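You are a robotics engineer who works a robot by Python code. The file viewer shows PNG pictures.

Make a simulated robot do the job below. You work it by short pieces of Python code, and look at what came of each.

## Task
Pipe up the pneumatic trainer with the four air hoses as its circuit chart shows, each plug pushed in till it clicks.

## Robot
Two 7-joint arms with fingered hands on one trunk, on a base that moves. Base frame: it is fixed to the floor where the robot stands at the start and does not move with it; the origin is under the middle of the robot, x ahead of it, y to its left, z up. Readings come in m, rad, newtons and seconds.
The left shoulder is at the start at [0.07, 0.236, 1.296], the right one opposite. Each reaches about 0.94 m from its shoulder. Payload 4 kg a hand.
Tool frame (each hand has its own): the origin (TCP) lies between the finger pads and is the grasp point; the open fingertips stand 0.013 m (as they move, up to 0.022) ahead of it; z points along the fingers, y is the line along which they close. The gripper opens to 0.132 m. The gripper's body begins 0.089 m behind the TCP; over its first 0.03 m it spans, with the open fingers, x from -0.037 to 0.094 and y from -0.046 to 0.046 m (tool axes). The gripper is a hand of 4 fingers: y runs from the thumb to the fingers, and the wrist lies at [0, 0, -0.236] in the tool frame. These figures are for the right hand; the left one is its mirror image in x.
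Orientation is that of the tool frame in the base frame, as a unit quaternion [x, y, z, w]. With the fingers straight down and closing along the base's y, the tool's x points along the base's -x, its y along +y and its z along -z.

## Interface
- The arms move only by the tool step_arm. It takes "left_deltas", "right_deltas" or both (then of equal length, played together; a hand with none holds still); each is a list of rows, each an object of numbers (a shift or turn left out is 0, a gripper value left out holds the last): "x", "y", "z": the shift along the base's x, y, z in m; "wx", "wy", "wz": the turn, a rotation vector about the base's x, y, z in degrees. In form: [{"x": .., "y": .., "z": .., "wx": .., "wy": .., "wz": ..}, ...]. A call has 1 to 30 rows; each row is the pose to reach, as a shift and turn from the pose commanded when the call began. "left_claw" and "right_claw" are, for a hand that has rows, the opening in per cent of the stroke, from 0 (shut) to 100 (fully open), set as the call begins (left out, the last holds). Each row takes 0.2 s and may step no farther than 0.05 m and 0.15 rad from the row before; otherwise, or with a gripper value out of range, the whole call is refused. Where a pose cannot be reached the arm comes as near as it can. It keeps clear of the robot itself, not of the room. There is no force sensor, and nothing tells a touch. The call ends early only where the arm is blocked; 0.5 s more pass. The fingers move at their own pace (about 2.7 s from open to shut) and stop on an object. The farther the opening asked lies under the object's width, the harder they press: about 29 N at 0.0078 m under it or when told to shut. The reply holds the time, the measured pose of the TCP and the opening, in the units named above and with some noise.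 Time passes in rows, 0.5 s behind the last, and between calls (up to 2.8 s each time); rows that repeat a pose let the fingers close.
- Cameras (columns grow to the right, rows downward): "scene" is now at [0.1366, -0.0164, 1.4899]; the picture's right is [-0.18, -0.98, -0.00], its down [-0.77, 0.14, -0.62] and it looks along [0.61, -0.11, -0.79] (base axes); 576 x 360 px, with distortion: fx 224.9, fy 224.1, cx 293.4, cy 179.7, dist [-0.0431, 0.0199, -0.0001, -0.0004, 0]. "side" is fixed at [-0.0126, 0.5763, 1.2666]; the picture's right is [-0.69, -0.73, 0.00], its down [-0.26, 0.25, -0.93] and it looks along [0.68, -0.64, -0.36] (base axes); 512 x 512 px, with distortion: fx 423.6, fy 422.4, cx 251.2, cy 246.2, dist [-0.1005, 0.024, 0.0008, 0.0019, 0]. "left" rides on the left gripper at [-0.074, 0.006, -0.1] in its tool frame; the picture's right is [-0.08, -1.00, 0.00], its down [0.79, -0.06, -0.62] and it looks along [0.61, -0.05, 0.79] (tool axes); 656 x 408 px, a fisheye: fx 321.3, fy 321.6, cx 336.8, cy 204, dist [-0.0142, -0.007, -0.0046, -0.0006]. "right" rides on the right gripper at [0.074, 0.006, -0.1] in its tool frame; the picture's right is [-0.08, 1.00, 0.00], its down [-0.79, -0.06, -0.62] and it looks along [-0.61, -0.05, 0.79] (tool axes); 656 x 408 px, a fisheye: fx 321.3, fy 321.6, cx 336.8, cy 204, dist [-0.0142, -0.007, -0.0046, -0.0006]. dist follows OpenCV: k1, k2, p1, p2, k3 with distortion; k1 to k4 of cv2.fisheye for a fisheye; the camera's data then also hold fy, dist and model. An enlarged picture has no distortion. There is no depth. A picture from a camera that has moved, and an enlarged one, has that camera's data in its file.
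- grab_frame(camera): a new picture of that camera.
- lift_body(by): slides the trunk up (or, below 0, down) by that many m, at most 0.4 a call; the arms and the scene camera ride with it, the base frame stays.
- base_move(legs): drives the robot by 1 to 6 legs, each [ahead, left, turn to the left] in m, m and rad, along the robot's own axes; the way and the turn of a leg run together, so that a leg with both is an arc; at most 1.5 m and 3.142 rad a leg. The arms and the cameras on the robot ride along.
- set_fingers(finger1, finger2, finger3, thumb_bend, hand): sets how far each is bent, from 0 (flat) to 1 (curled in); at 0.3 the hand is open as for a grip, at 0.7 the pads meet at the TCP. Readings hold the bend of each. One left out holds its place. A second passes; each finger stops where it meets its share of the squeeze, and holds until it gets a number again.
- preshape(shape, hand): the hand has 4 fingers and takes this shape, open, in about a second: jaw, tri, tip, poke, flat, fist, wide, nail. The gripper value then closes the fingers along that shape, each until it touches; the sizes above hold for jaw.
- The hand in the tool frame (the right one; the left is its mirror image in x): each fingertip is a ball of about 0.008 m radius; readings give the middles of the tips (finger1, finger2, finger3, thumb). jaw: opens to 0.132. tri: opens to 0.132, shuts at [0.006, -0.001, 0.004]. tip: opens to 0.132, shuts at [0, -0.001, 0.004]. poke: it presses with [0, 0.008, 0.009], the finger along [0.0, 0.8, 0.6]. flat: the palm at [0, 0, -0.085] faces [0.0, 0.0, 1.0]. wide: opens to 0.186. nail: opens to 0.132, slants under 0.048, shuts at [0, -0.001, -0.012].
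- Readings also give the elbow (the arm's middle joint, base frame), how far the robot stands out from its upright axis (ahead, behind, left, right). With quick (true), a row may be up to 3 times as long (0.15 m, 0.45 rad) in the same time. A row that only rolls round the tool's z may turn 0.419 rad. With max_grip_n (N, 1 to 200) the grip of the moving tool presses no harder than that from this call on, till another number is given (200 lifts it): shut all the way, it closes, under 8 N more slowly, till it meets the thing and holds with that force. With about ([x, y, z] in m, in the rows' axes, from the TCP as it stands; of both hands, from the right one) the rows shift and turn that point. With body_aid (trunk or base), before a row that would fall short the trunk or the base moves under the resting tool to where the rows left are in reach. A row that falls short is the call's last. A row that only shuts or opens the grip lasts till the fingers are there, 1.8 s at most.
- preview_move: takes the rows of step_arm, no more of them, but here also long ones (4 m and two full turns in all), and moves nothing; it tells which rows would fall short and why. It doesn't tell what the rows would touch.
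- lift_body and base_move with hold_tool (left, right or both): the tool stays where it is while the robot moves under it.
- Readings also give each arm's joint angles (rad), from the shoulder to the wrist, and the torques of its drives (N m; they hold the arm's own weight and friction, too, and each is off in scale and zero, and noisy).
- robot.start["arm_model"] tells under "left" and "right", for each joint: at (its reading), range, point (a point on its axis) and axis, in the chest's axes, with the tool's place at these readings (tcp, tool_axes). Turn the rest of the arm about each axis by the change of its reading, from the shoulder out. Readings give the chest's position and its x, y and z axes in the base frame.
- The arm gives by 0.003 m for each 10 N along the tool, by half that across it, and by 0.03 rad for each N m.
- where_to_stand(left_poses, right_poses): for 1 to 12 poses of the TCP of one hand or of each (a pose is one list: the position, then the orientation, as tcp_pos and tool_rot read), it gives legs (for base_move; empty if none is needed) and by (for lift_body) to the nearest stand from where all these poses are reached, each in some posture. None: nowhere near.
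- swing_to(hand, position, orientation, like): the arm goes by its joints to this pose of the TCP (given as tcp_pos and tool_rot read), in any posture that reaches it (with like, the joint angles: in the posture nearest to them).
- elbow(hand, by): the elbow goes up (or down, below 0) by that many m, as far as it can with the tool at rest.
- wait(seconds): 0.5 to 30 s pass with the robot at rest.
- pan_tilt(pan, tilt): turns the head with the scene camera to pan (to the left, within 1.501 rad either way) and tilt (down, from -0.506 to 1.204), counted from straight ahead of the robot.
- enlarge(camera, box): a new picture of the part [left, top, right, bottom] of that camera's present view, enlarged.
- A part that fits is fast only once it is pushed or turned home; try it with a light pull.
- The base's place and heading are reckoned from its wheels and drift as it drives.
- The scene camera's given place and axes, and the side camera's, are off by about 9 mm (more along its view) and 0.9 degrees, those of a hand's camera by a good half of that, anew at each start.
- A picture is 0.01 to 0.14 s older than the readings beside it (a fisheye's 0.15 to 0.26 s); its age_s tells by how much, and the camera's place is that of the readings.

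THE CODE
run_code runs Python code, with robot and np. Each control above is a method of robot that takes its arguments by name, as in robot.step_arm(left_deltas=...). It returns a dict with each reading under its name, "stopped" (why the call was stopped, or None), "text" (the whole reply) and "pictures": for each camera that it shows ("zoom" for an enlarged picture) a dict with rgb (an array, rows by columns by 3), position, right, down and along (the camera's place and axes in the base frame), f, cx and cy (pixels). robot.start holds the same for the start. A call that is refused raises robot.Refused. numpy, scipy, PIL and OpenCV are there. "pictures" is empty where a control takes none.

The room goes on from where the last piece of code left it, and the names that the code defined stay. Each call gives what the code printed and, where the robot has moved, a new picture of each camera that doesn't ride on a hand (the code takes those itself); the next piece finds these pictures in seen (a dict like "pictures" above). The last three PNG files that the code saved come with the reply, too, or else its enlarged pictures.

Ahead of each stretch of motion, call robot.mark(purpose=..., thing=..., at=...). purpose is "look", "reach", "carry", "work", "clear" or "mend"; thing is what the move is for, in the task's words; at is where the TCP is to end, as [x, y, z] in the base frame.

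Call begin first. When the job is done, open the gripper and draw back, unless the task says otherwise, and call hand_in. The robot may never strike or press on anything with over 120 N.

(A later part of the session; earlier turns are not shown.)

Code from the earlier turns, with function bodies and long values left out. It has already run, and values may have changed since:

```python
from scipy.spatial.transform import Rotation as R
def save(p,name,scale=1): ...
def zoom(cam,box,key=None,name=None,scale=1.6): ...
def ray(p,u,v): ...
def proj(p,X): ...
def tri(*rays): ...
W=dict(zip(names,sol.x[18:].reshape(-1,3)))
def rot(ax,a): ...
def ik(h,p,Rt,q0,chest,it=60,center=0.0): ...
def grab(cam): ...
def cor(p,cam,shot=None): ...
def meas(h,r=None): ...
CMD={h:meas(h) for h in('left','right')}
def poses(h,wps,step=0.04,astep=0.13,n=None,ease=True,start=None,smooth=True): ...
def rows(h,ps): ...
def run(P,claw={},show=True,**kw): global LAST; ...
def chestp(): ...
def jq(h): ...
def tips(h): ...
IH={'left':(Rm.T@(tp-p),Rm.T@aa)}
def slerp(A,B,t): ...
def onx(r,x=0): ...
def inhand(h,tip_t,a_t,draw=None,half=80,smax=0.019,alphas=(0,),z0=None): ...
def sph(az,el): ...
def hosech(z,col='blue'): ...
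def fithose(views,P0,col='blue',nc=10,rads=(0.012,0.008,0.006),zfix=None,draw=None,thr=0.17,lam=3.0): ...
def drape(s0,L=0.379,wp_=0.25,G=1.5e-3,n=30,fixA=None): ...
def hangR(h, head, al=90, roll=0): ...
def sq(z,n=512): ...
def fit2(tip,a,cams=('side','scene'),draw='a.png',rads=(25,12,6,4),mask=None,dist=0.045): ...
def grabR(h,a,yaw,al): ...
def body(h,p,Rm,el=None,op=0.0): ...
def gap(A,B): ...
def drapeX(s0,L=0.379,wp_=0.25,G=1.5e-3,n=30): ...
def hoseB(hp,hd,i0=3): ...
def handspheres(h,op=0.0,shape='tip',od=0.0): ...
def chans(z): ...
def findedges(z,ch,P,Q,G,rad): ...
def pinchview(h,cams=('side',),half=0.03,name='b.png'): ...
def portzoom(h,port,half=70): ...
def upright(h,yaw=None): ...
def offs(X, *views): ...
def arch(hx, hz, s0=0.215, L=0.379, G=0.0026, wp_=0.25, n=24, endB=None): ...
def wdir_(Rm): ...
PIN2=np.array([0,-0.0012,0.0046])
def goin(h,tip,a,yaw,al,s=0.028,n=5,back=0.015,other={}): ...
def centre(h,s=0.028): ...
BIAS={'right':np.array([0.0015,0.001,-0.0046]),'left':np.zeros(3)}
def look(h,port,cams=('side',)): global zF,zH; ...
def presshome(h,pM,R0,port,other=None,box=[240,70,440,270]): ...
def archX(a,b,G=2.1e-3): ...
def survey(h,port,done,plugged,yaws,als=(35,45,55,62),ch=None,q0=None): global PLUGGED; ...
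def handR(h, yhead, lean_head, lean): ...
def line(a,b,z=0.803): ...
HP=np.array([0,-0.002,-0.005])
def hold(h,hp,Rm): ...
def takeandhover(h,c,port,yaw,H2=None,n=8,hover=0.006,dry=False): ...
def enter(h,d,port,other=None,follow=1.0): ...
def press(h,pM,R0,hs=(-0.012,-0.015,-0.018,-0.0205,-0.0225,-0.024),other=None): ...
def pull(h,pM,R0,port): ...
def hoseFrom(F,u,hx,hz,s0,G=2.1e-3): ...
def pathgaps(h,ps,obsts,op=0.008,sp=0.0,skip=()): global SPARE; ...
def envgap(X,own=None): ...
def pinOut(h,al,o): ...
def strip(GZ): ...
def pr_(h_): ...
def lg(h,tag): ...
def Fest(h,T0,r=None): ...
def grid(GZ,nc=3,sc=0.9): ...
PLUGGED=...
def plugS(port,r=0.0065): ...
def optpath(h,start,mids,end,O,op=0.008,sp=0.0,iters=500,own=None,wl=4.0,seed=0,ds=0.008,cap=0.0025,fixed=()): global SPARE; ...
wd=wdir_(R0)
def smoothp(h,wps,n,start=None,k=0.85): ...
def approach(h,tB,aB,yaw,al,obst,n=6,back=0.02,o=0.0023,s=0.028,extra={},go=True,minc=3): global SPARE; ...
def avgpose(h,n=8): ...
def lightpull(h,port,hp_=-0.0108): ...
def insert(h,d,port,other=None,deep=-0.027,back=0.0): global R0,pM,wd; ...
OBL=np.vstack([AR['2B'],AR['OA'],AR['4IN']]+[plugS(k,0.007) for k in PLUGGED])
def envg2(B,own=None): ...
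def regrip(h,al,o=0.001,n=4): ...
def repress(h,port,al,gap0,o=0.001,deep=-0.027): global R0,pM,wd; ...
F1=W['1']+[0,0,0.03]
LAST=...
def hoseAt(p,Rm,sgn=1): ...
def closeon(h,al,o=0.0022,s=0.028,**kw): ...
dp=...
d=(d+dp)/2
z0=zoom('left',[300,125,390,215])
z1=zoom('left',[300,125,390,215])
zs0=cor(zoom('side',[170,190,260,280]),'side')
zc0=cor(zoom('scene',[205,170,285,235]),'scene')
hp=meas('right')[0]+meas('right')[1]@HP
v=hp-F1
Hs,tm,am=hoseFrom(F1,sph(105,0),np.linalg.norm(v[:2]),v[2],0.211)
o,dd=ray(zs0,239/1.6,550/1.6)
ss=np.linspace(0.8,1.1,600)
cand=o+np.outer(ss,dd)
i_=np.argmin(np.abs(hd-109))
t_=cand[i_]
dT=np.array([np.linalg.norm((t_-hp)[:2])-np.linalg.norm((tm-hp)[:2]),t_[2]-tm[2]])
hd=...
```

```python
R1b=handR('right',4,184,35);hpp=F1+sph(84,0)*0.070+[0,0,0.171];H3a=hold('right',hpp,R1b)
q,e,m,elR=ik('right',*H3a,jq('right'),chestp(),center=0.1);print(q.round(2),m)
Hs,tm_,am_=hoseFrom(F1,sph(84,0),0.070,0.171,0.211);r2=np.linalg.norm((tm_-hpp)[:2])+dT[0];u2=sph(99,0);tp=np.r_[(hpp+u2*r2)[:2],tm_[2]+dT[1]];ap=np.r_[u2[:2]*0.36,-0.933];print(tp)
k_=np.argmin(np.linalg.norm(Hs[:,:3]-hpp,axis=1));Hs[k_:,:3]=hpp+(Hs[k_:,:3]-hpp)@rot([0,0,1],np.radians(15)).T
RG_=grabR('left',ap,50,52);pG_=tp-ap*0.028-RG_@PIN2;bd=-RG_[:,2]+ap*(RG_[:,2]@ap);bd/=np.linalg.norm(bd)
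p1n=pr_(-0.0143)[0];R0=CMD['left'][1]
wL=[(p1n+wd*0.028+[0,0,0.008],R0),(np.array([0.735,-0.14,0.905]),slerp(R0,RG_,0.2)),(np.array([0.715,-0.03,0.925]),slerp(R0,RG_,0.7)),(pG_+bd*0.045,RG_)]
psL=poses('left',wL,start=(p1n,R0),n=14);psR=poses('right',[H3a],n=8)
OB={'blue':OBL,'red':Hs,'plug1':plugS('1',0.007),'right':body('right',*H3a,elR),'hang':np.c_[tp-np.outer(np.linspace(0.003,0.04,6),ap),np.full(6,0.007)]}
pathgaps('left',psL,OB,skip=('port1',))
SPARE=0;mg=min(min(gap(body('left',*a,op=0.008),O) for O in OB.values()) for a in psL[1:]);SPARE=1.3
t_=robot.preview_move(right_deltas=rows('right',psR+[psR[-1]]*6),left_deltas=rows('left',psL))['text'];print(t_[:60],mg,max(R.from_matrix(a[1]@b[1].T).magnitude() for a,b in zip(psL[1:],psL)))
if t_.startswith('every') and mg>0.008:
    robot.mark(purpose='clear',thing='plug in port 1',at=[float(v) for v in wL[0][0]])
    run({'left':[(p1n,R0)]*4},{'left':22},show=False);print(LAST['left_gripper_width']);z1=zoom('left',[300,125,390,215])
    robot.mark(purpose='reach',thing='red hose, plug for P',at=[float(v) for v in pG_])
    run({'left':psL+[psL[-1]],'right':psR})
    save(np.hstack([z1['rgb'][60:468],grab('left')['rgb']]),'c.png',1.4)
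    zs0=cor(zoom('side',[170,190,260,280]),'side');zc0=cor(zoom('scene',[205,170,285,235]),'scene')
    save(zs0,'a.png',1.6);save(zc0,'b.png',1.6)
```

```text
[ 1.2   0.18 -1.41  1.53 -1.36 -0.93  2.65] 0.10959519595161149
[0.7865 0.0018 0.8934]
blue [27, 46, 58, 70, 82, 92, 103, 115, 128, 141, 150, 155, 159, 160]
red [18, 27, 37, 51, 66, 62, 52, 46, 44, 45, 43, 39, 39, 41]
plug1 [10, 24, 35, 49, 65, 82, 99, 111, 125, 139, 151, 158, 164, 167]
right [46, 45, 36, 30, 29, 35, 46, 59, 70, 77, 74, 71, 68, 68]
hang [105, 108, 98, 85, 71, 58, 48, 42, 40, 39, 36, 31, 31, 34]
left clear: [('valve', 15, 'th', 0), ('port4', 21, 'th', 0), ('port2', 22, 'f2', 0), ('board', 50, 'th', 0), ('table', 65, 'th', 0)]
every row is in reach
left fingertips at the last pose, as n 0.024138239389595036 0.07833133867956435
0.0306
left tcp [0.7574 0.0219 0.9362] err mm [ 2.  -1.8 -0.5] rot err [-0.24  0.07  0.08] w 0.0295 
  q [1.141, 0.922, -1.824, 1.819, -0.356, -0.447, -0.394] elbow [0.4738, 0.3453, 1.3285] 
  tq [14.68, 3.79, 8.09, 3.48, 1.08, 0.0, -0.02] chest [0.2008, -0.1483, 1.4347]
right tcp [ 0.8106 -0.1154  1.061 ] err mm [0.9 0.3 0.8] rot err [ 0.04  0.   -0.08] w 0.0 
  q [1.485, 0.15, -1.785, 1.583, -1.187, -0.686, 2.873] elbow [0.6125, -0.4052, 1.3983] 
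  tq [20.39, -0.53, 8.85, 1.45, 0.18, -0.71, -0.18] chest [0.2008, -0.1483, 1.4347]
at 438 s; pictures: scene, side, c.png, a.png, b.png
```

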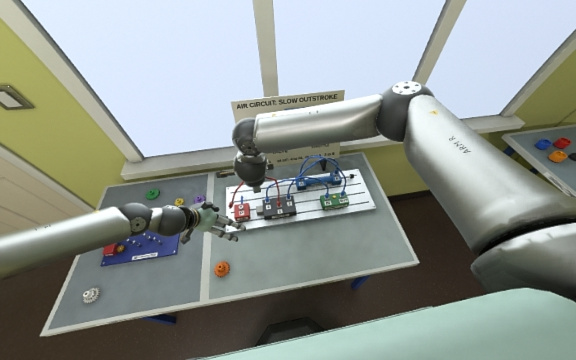

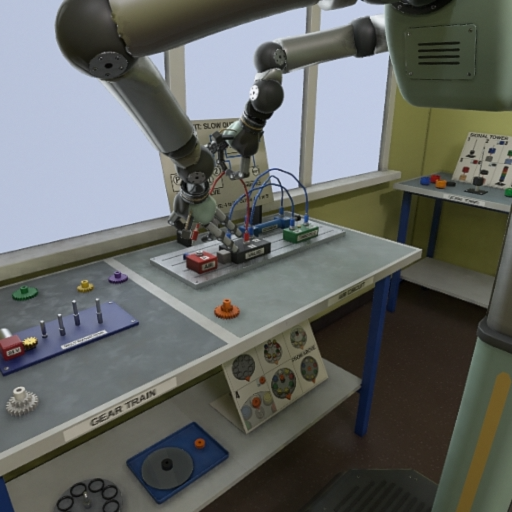

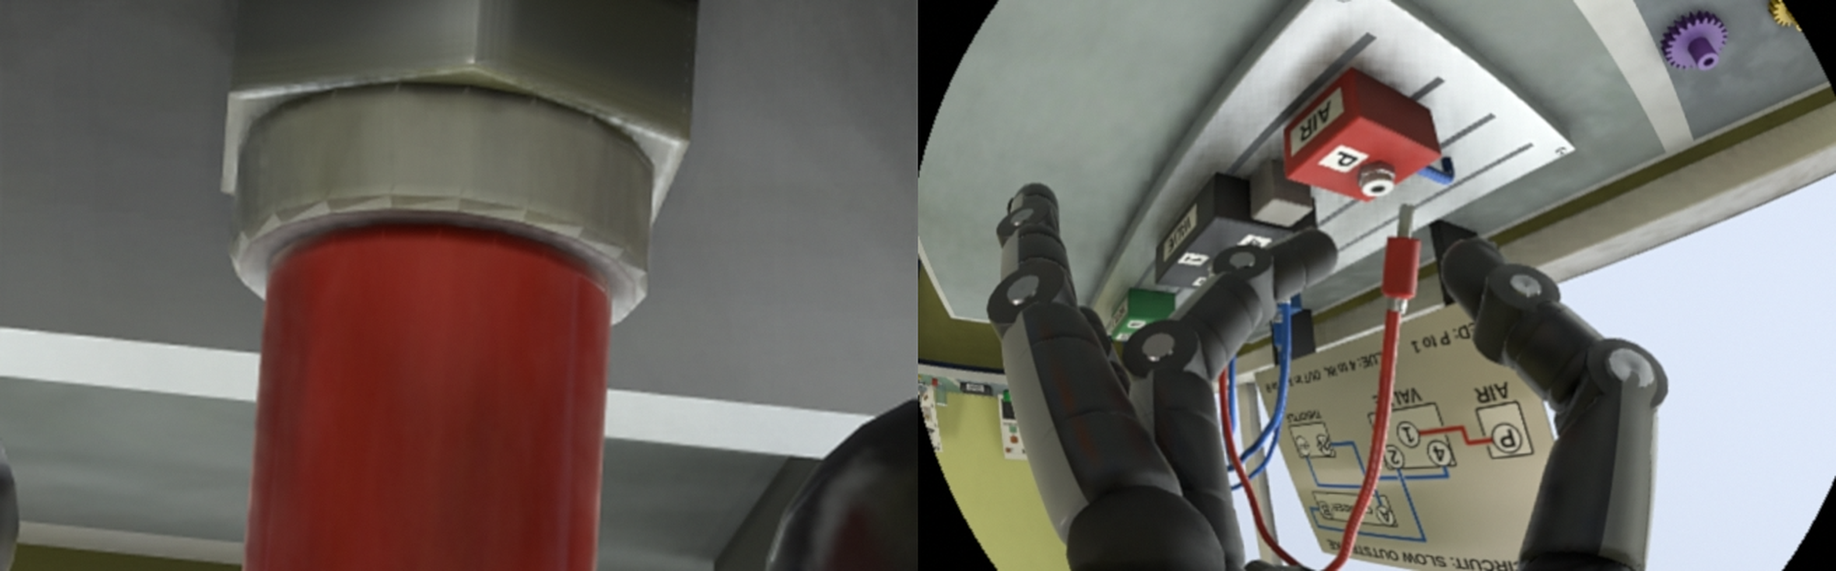

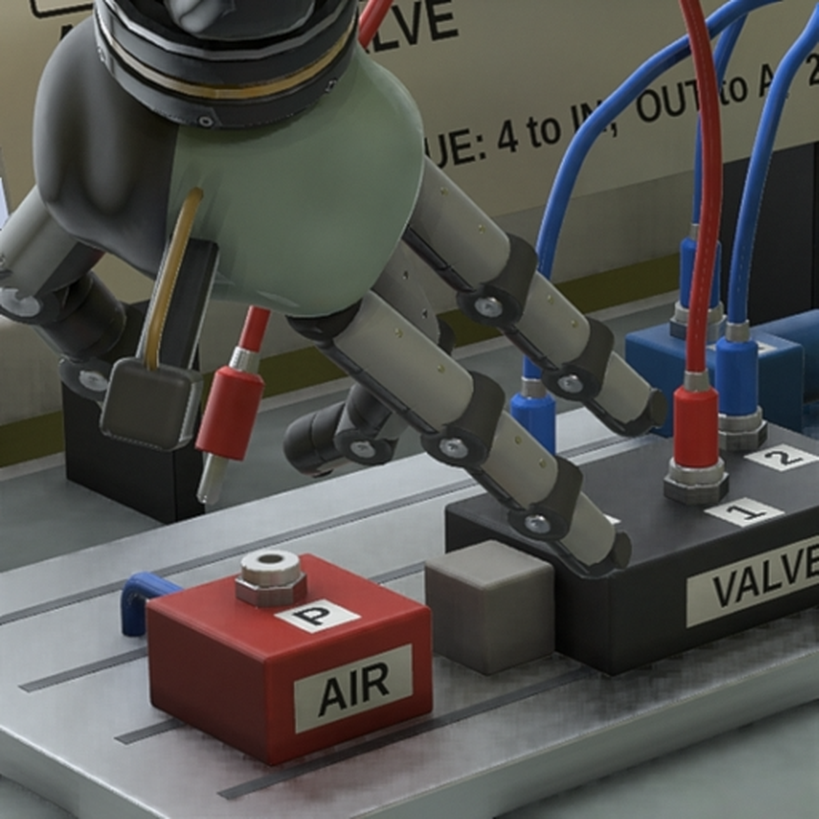

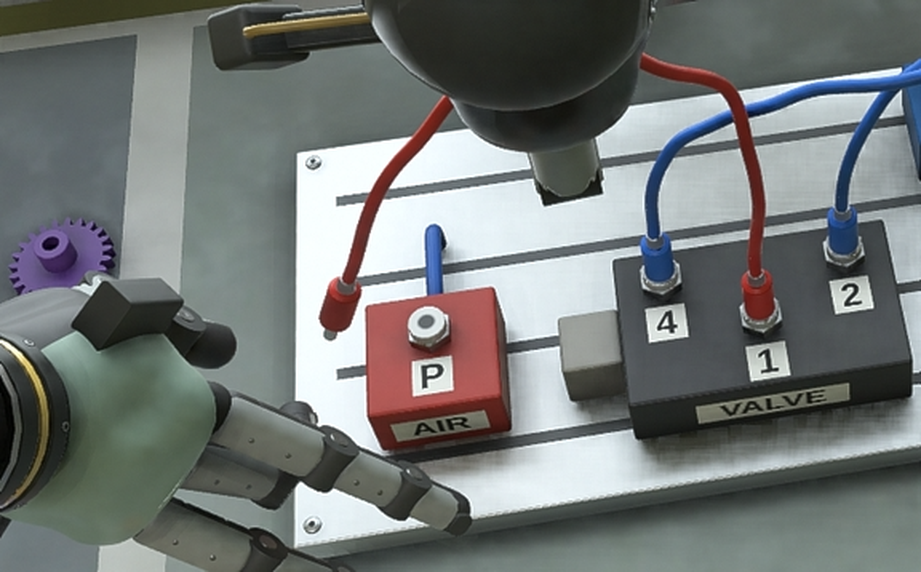

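```python
t_,e=tri(ray(zs0,205/1.6,503/1.6),ray(zc0,329/1.6,338/1.6));f_,e2=tri(ray(zs0,246/1.6,349/1.6),ray(zc0,349/1.6,279/1.6));print(t_,e,f_,e2)
tB2,aB2=fit2(t_,t_-f_,cams=('side','scene'),rads=(25,12,6,4),draw='c.png')
tB,aB=fit2(tB2+BIAS['left'],aB2,cams=('left',),rads=(24,12,6,4),dist=0.04,draw='b.png')
if np.linalg.norm(tB-tB2)<0.007 and aB@aB2>0.99:
    tB=(tB+tB2+BIAS['left'])/2;aB=(aB+aB2)/np.linalg.norm(aB+aB2)
    c_=approach('left',tB,aB,50,51,{'blue':OBL,'right':body('right',*CMD['right'],np.array(LAST['right_elbow']))},n=6,o=0.001)
```

```text
[0.7981 0.0009 0.8941] [0.0002484329118786724, 0.0002484329118785557] [ 0.7997 -0.0163  0.9345] [0.00048461003616708523, 0.0004846100361672867]
tip [0.7978 0.0011 0.8939] axis [-0.0512  0.4029 -0.9138] res 0.38
tip [0.801  0.0011 0.8944] axis [-0.0314  0.3905 -0.9201] res 0.16
blue [153, 142, 131, 120, 109, 105]
right [65, 59, 55, 53, 52, 48]
plug [36, 28, 20, 13, 8, 8]
left clear: [('portP', 49, 'f2', 5), ('air', 55, 'f2', 5), ('valve', 73, 'f3', 5), ('board', 79, 'f1', 5), ('table', 88, 'f1', 5)]
left tcp [ 0.7981 -0.0088  0.9237] err mm [ 0.3 -0.6  0.5] rot err [-0.13  0.24 -0.16] w 0.0295 
  q [1.148, 0.752, -1.792, 1.658, -0.436, -0.478, -0.353] elbow [0.5134, 0.3011, 1.3177] 
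  tq [16.02, 1.79, 8.31, 2.33, 1.13, 0.02, -0.02] chest [0.2012, -0.1486, 1.4347]
left tip(tool) [-0.0227  0.0006  0.0219] axis [-0.7857 -0.0046  0.6186] alpha 51.8 pinch s 0.029 off [0.0001 0.0009 0.0002] 0.0002 gap 0.0478 score 65.5 | base [0.7981 0.0013 0.8939] [-0.0497  0.4067 -0.9122]
corr [-1.2885  1.5387 -0.7967]
at 440 s; pictures: scene, side, c.png, b.png, a.png
```

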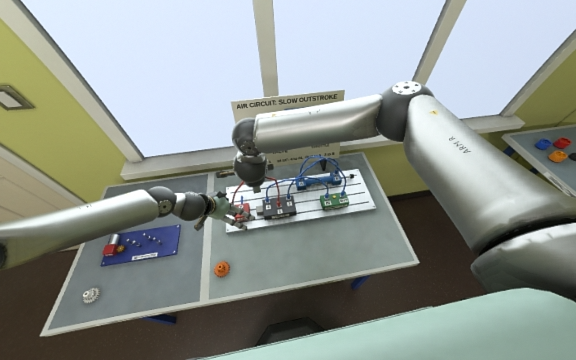

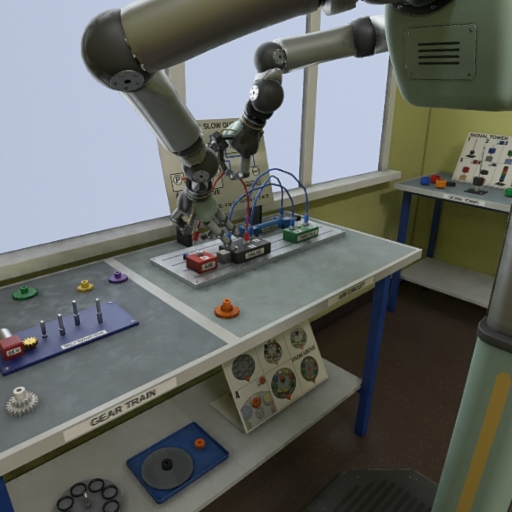

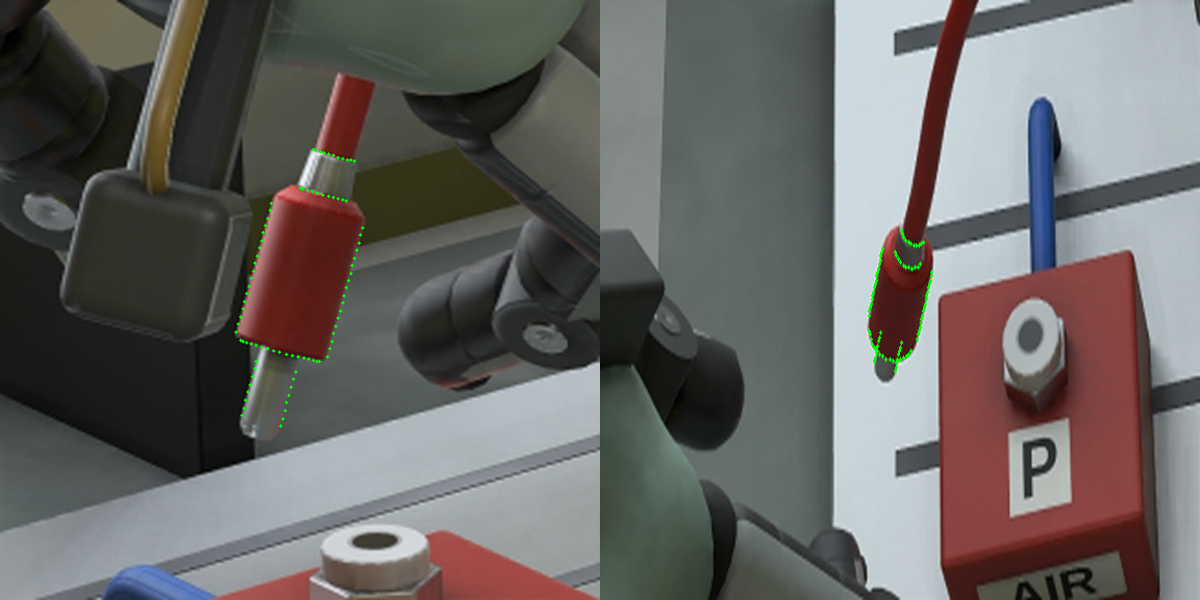

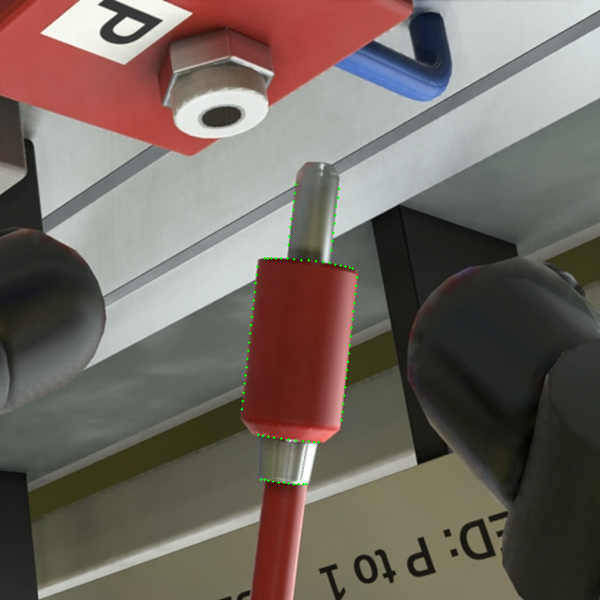

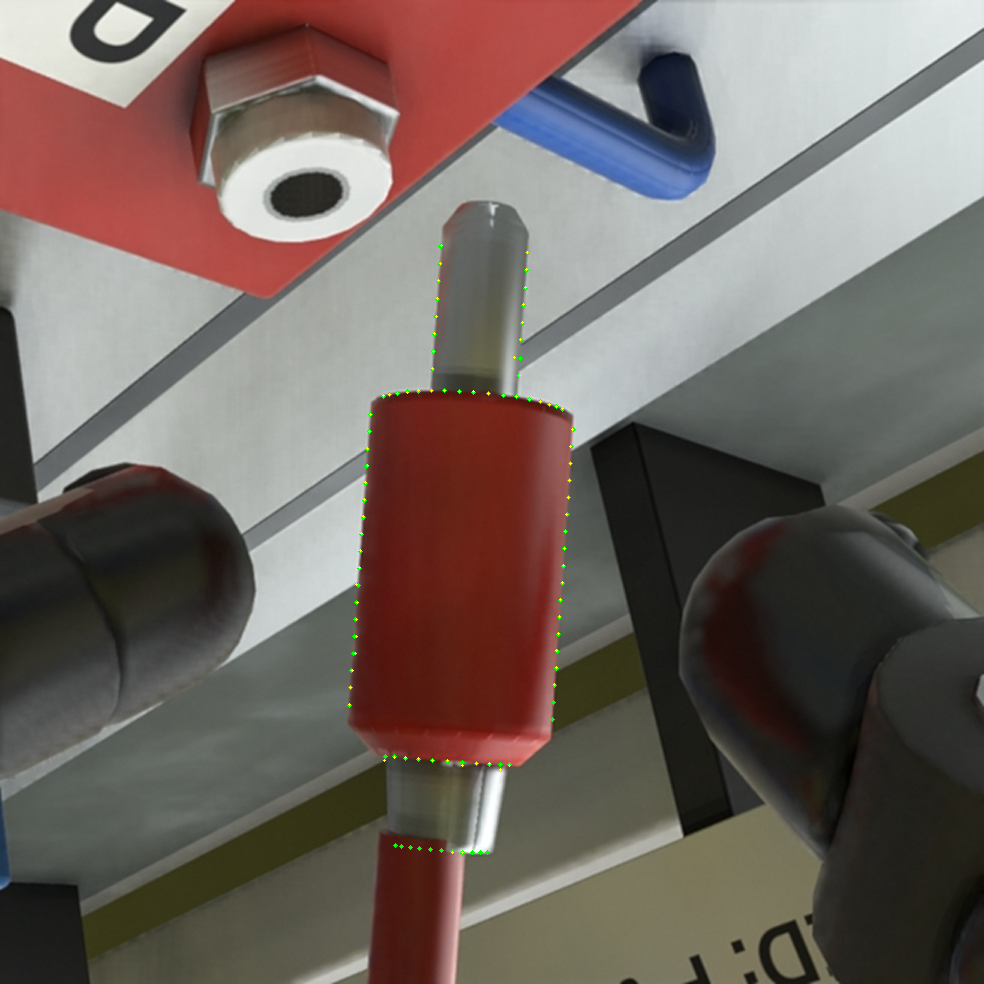

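```python
LAST=robot.wait(seconds=2.5)
IH['left']=inhand('left',*IH['left'],smax=1,draw='a.png')
```

```text
left tip(tool) [-0.0225  0.0024  0.0223] axis [-0.7819  0.0047  0.6234] alpha 51.4 pinch s 0.0292 off [0.0003 0.0025 0.0004] 0.0005 gap 0.0478 score 76.5 | base [0.7969 0.0001 0.8932] [-0.0526  0.3968 -0.9164]
at 443 s; pictures: scene, side, a.png
```

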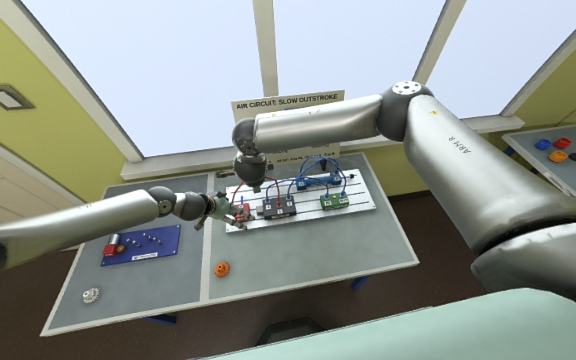

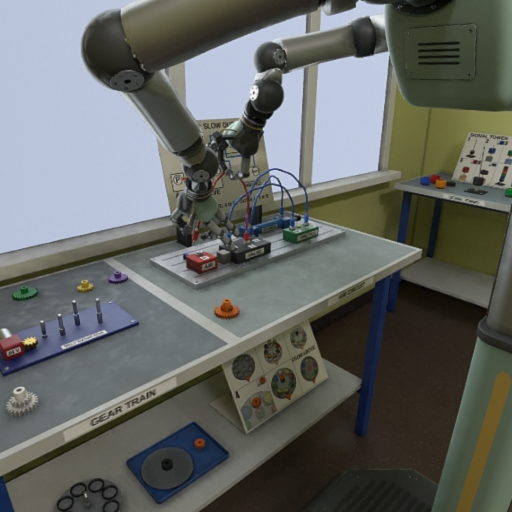

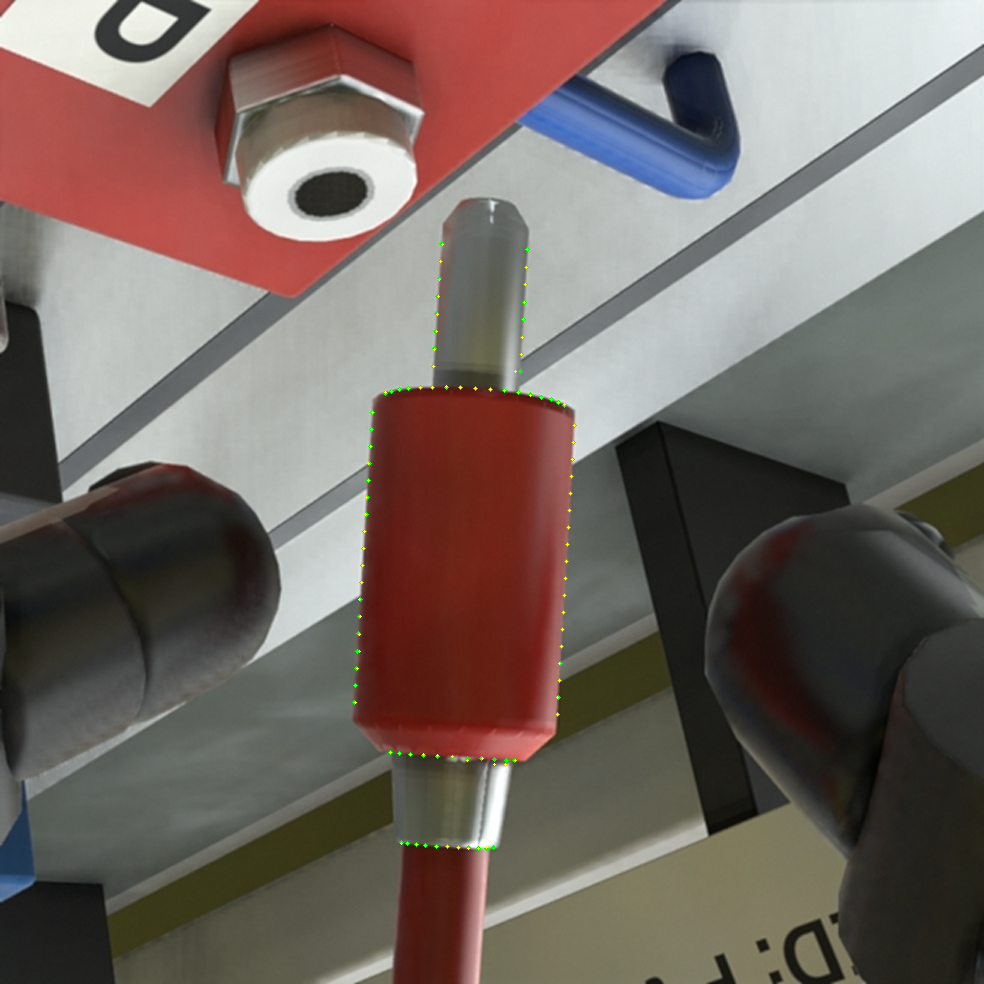

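```python
closeon('left',51,o=0.0008)
```

```text
left tip(tool) [-0.0224  0.0024  0.0224] axis [-0.7804  0.0043  0.6252] alpha 51.3 pinch s 0.0291 off [0.0003 0.0025 0.0004] 0.0005 gap 0.0478 score 78.5 | base [0.7969 0.     0.8932] [-0.0508  0.3955 -0.917 ]
[-1.0925  3.0685 -0.3824]
left tcp [ 0.7956 -0.0088  0.9232] err mm [0.8 0.4 1. ] rot err [-0.13  0.24 -0.16] w 0.011 
  q [1.145, 0.756, -1.794, 1.665, -0.431, -0.485, -0.354] elbow [0.5159, 0.3018, 1.3144] 
  tq [16.5, 1.92, 8.27, 2.99, 1.09, -0.04, 0.03] chest [0.2011, -0.1485, 1.4347]
tool [[-0.0235, 0.0963, -0.0064], [0.0004, 0.0098, 0.0052], [0.0234, 0.0953, -0.0056], [-0.0005, -0.0138, 0.0023]] [0.08, 0.69, 0.09, 0.66]
base [[0.7099, -0.0498, 0.8942], [0.791, -0.0166, 0.9168], [0.7323, -0.0838, 0.9177], [0.8068, -0.0005, 0.9242]]
left tip(tool) [-0.0207 -0.0023  0.0217] axis [-0.7876 -0.0183  0.6159] alpha 52.0 pinch s 0.0274 off [0.0009 0.0002 0.0011] 0.0014 gap 0.0236 score 45.0 | base [0.7986 0.0018 0.8952] [-0.0417  0.4175 -0.9077]
at 444 s; pictures: scene, side, a.png
```

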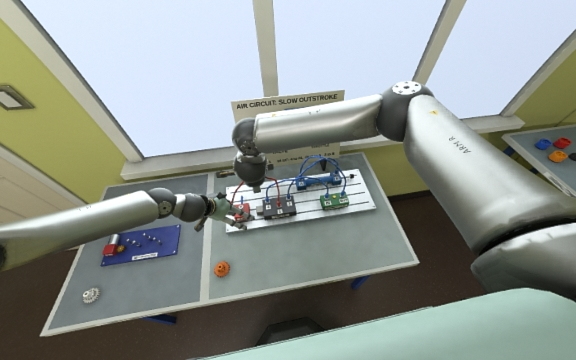

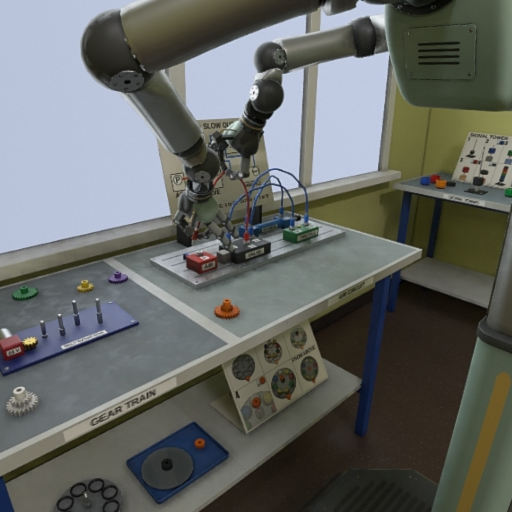

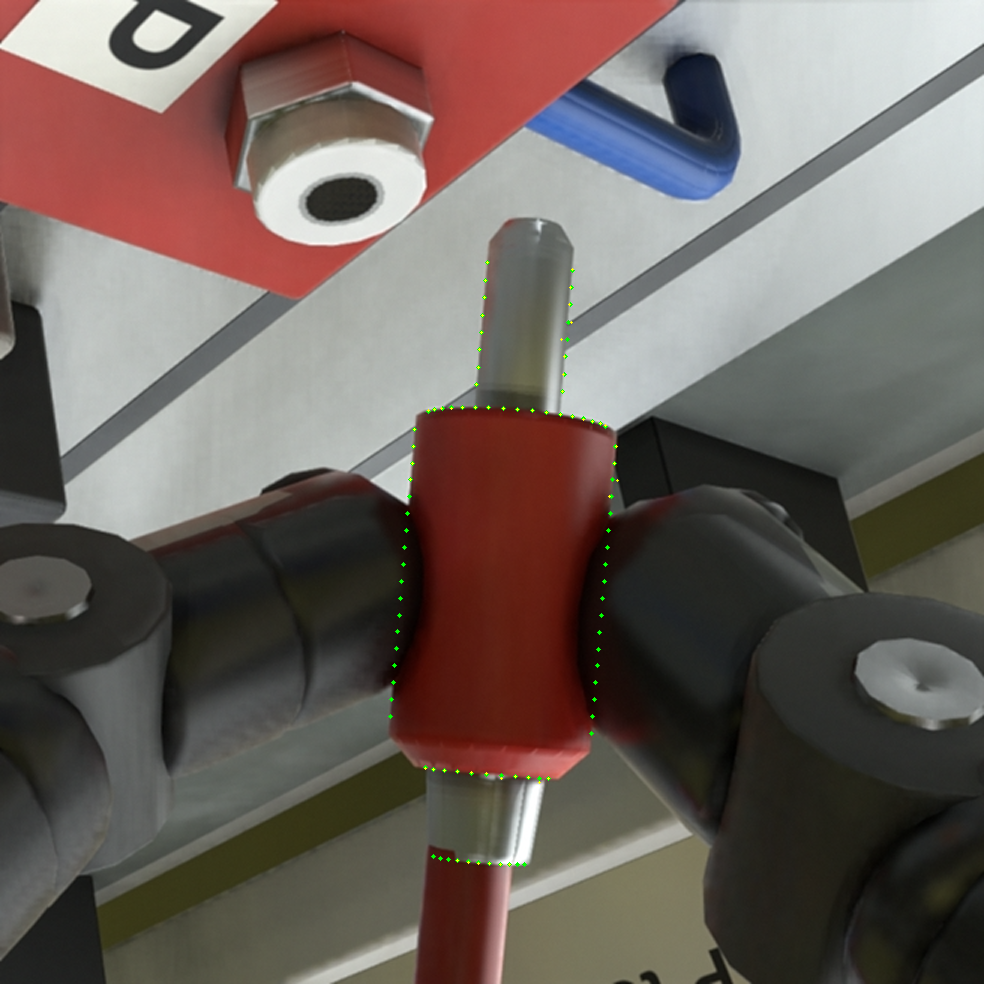

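```python
H4=hold('right',F1+sph(82,0)*0.086+[0,0,0.157],R1b)
RI=upright('left',50);pI=W['P']+BIAS['left']+[0,0,0.006]-RI@IH['left'][0]
psL=poses('left',[(pI+[-0.004,0.008,0.011],slerp(CMD['left'][1],RI,0.75)),(pI,RI)],n=9);psR=poses('right',[H4],n=8)
pathgaps('left',psL,{'blue':OBL},op=0,sp=0.5);hg=[int(gap(body('right',*a),body('left',*b))*1e3) for a,b in zip(psR,psL)];print(hg,gap(body('right',*H4),OBL))
t_=robot.preview_move(right_deltas=rows('right',psR+[psR[-1]]),left_deltas=rows('left',psL))['text'];print(t_[:60])
if t_.startswith('every') and min(hg)>15:
    robot.mark(purpose='carry',thing='red hose, plug for P',at=[float(v) for v in pI])
    run({'left':psL+[psL[-1]],'right':psR});tips('left')
    look('left','P',('side','scene'))
    p_,R_=meas('left');dp=W['P']+BIAS['left']-p_-R_@IH['left'][0];print('predicted port-tip',dp*1e3)
```

```text
blue [99, 95, 92, 89, 86, 83, 81, 78, 76]
left clear: [('portP', 22, 'th', 8), ('air', 34, 'th', 8), ('valve', 43, 'f1', 8), ('board', 61, 'f1', 8), ('port4', 72, 'f3', 8)]
[51, 55, 57, 60, 64, 68, 73, 81] 0.08356748510144925
every row is in reach
left fingertips at the last pose, as n
left tcp [ 0.8157 -0.0326  0.8967] err mm [-0.1  0.9 -0.1] rot err [-0.14 -0.05 -0.18] w 0.011 
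  q [0.96, 0.744, -1.758, 1.4, -0.031, 0.024, -0.428] elbow [0.4873, 0.3012, 1.2693] 
  tq [16.44, 3.82, 7.55, 3.18, 1.53, 0.23, -0.01] chest [0.2011, -0.1482, 1.4342]
right tcp [ 0.8136 -0.1004  1.0461] err mm [-0.7 -0.3 -0.1] rot err [ 0.04  0.   -0.08] w 0.0 
  q [1.459, 0.103, -1.794, 1.51, -1.154, -0.689, 2.84] elbow [0.6114, -0.391, 1.3894] 
  tq [20.75, 0.0, 9.04, 1.38, 0.24, -0.67, -0.21] chest [0.2011, -0.1482, 1.4342]
tool [[-0.023, 0.0817, 0.0026], [0.0004, 0.0098, 0.0052], [0.0231, 0.0785, 0.0044], [-0.0005, -0.0138, 0.0023]] [0.24, 0.69, 0.26, 0.66]
base [[0.7449, -0.0759, 0.8785], [0.8109, -0.0423, 0.894], [0.7669, -0.0962, 0.9137], [0.8272, -0.0249, 0.8946]]
left tip(tool) [-0.0166 -0.0028  0.029 ] axis [-0.7895 -0.0351  0.6127] alpha 52.2 pinch s 0.0286 off [0.006  0.0002 0.0077] 0.0097 gap 0.0236 score 32.5 | base [ 0.8255 -0.0409  0.8658] [ 0.0115  0.0111 -0.9999]
predicted port-tip [-5.5979  5.2315 -4.7183]
at 447 s; pictures: scene, side, a.png, b.png, c.png
```

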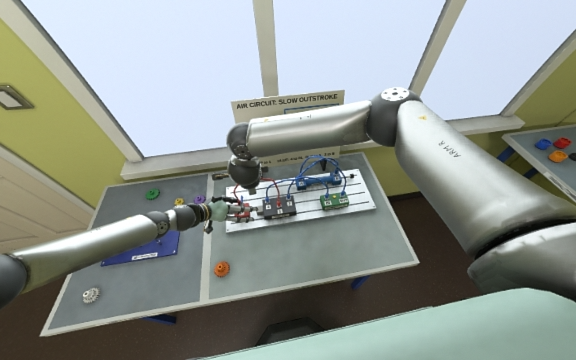

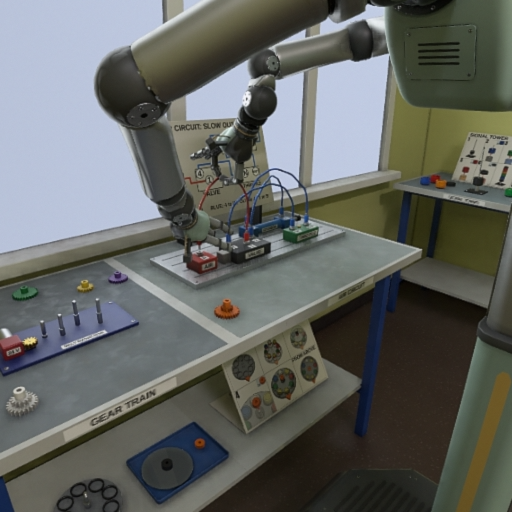

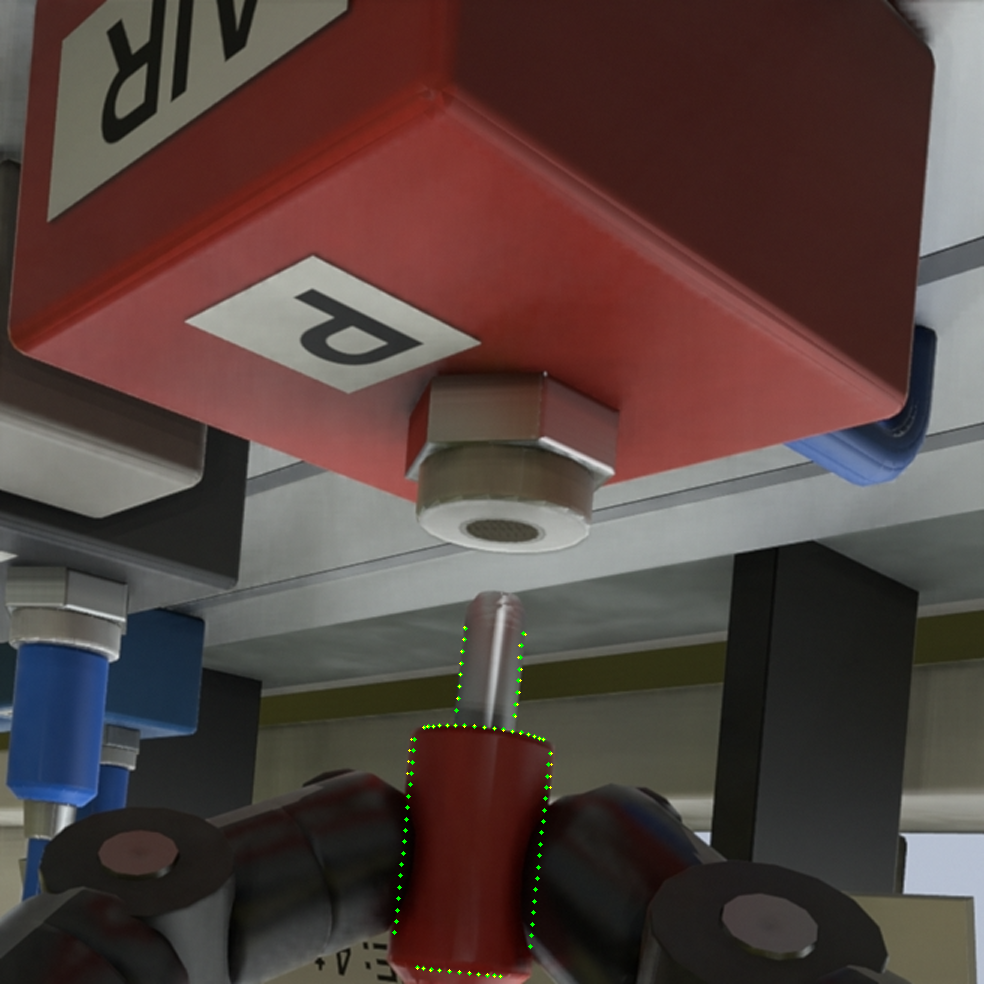

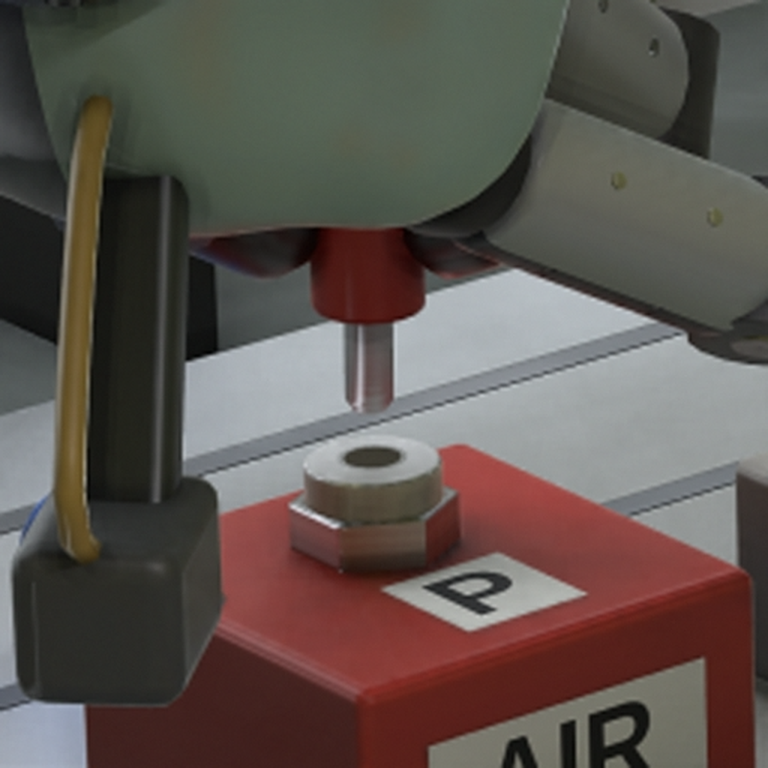

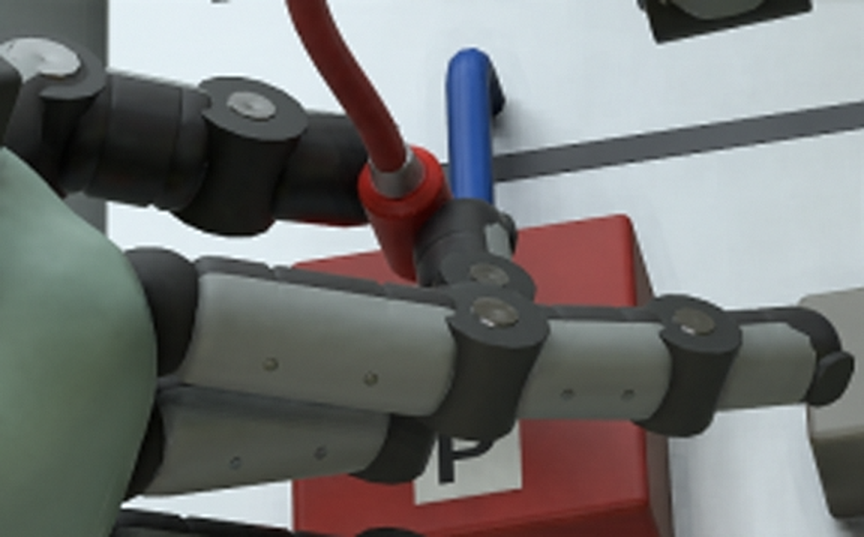

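```python
IH0=(np.array([-0.0207,-0.0023,0.0217]),np.array([-0.7876,-0.0183,0.6159]))
for i in range(3):
    r_=inhand('left',*IH0,draw='a.png')
zz=cor(zH,'left');r1=ray(zz,416/1.5,520/1.5)[1];r2=ray(zz,591/1.5,530/1.5)[1];ang=np.arccos(r1@r2);print('collar dist',0.0085/np.sin(ang/2))
o,dd=ray(zz,502/1.5,530/1.5);Pm=o+dd*0.0085/np.sin(ang/2);p_,R_=meas('left');print(Pm,W['P']+BIAS['left'],(Pm-p_-R_@r_[0])*1e3,(W['P']+BIAS['left']-p_-R_@r_[0])*1e3,(W['P']+BIAS['left']-CMD['left'][0]-CMD['left'][1]@IH0[0])*1e3)
t_,a_=fit2(p_+R_@IH0[0]-BIAS['left'],[0,0,-1.],cams=('side','scene'),rads=(12,6,4),dist=0.03,draw='b.png');print((W['P']-t_)*1e3)
```

```text
left tip(tool) [-0.0204 -0.0024  0.0217] axis [-0.7731 -0.041   0.6329] alpha 50.7 pinch s 0.0271 off [0.0006 0.0007 0.0008] 0.001 gap 0.0236 score 44.5 | base [ 0.8201 -0.0349  0.8672] [ 0.0327 -0.005  -0.9995]
left tip(tool) [-0.0204 -0.0024  0.0217] axis [-0.7734 -0.0412  0.6326] alpha 50.7 pinch s 0.0271 off [0.0006 0.0007 0.0008] 0.001 gap 0.0236 score 45.5 | base [ 0.8201 -0.0349  0.8672] [ 0.0326 -0.0046 -0.9995]
left tip(tool) [-0.0204 -0.0024  0.0217] axis [-0.7737 -0.0411  0.6322] alpha 50.7 pinch s 0.0271 off [0.0006 0.0007 0.0008] 0.001 gap 0.0236 score 45.5 | base [ 0.8201 -0.0349  0.8672] [ 0.0322 -0.0043 -0.9995]
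collar dist 0.13493501397770727
[ 0.821  -0.0353  0.8612] [ 0.8199 -0.0357  0.861 ] [ 0.9408 -0.4097 -6.0295] [-0.1138 -0.7424 -6.2122] [ 0.0418  0.012  -6.057 ]
tip [ 0.8184 -0.0354  0.8682] axis [ 0.0308 -0.0012 -0.9995] res 0.1
[ 0.0659 -1.0652 -5.9628]
at 447 s; pictures: a.png, b.png
```

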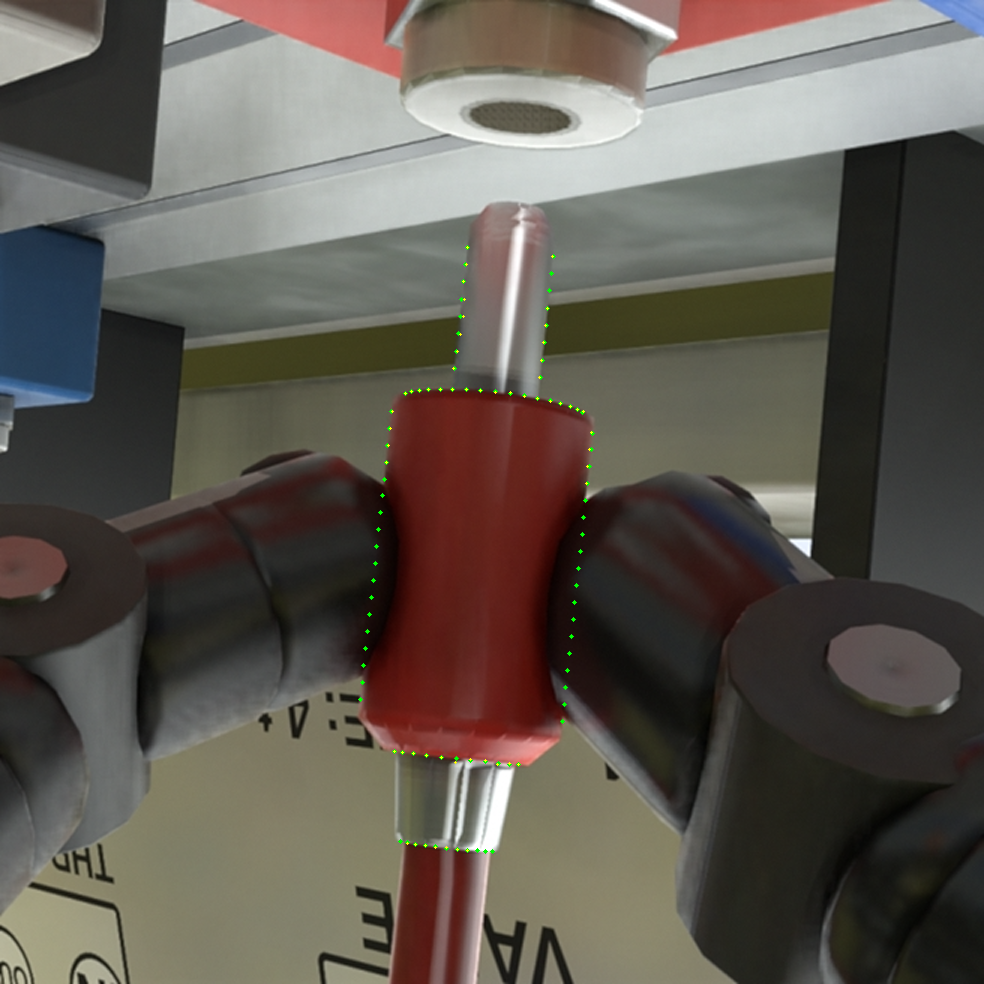

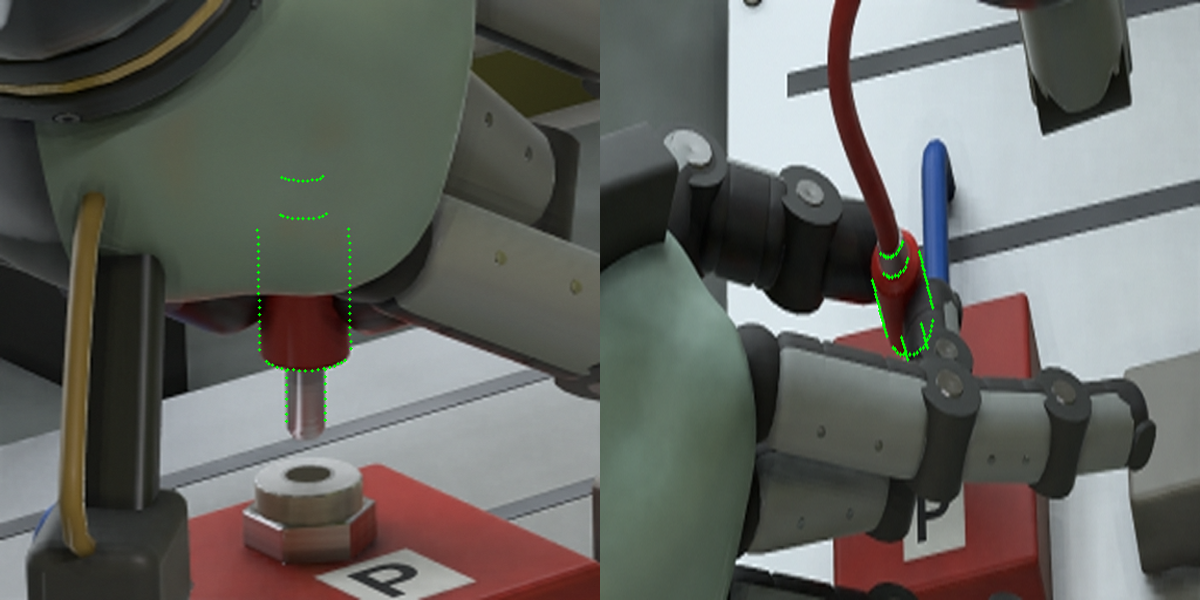

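```python
IH['left']=r_
insert('left',np.array([0.0002,-0.0006,-0.0061]),'P','right',deep=-0.0265,back=0.0)
```

```text
in z 0.8842 err [ 0.8 -0.4  0.5] tq [14.47, 3.71, 6.05, 2.34, 0.74, 0.12, -0.02] ch [0.1997, -0.1483, 1.434] w 0.011
left tip(tool) [-0.0205 -0.0024  0.0213] axis [-0.7798 -0.0402  0.6248] alpha 51.3 pinch s 0.0269 off [0.0005 0.0007 0.0007] 0.0009 gap 0.0236 score 42.0 | base [ 0.821  -0.0366  0.8549] [ 0.0269  0.0018 -0.9996]
Traceback (most recent call last):
  File "code250", line 2, in <module>
    insert('left',np.array([0.0002,-0.0006,-0.0061]),'P','right',deep=-0.0265,back=0.0)
    ~~~~~~^^^^^^^^^^^^^^^^^^^^^^^^^^^^^^^^^^^^^^^^^^^^^^^^^^^^^^^^^^^^^^^^^^^^^^^^^^^^^
  File "code214", line 16, in insert
    if other: P[other]=poses(other,[(CMD[other][0]-[0,0,0.005],CMD[other][1])],n=6)
                       ~~~~~^^^^^^^^^^^^^^^^^^^^^^^^^^^^^^^^^^^^^^^^^^^^^^^^^^^^^^^
  File "code15", line 16, in poses
    pos,rs=dense(h,wps,start,smooth)
           ~~~~~^^^^^^^^^^^^^^^^^^^^
  File "code15", line 10, in dense
    for a,b in zip(P[:-1],P[1:]): L.append(L[-1]+max(np.linalg.norm(a[0]-b[0])/0.045,ang(a[1],b[1])/0.135,1e-3))
                                                                                     ~~~^^^^^^^^^^^
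TypeError: 'numpy.float64' object is not callable
at 449 s; pictures: scene, side, 1036_zoom.png, 1038_zoom.png
```

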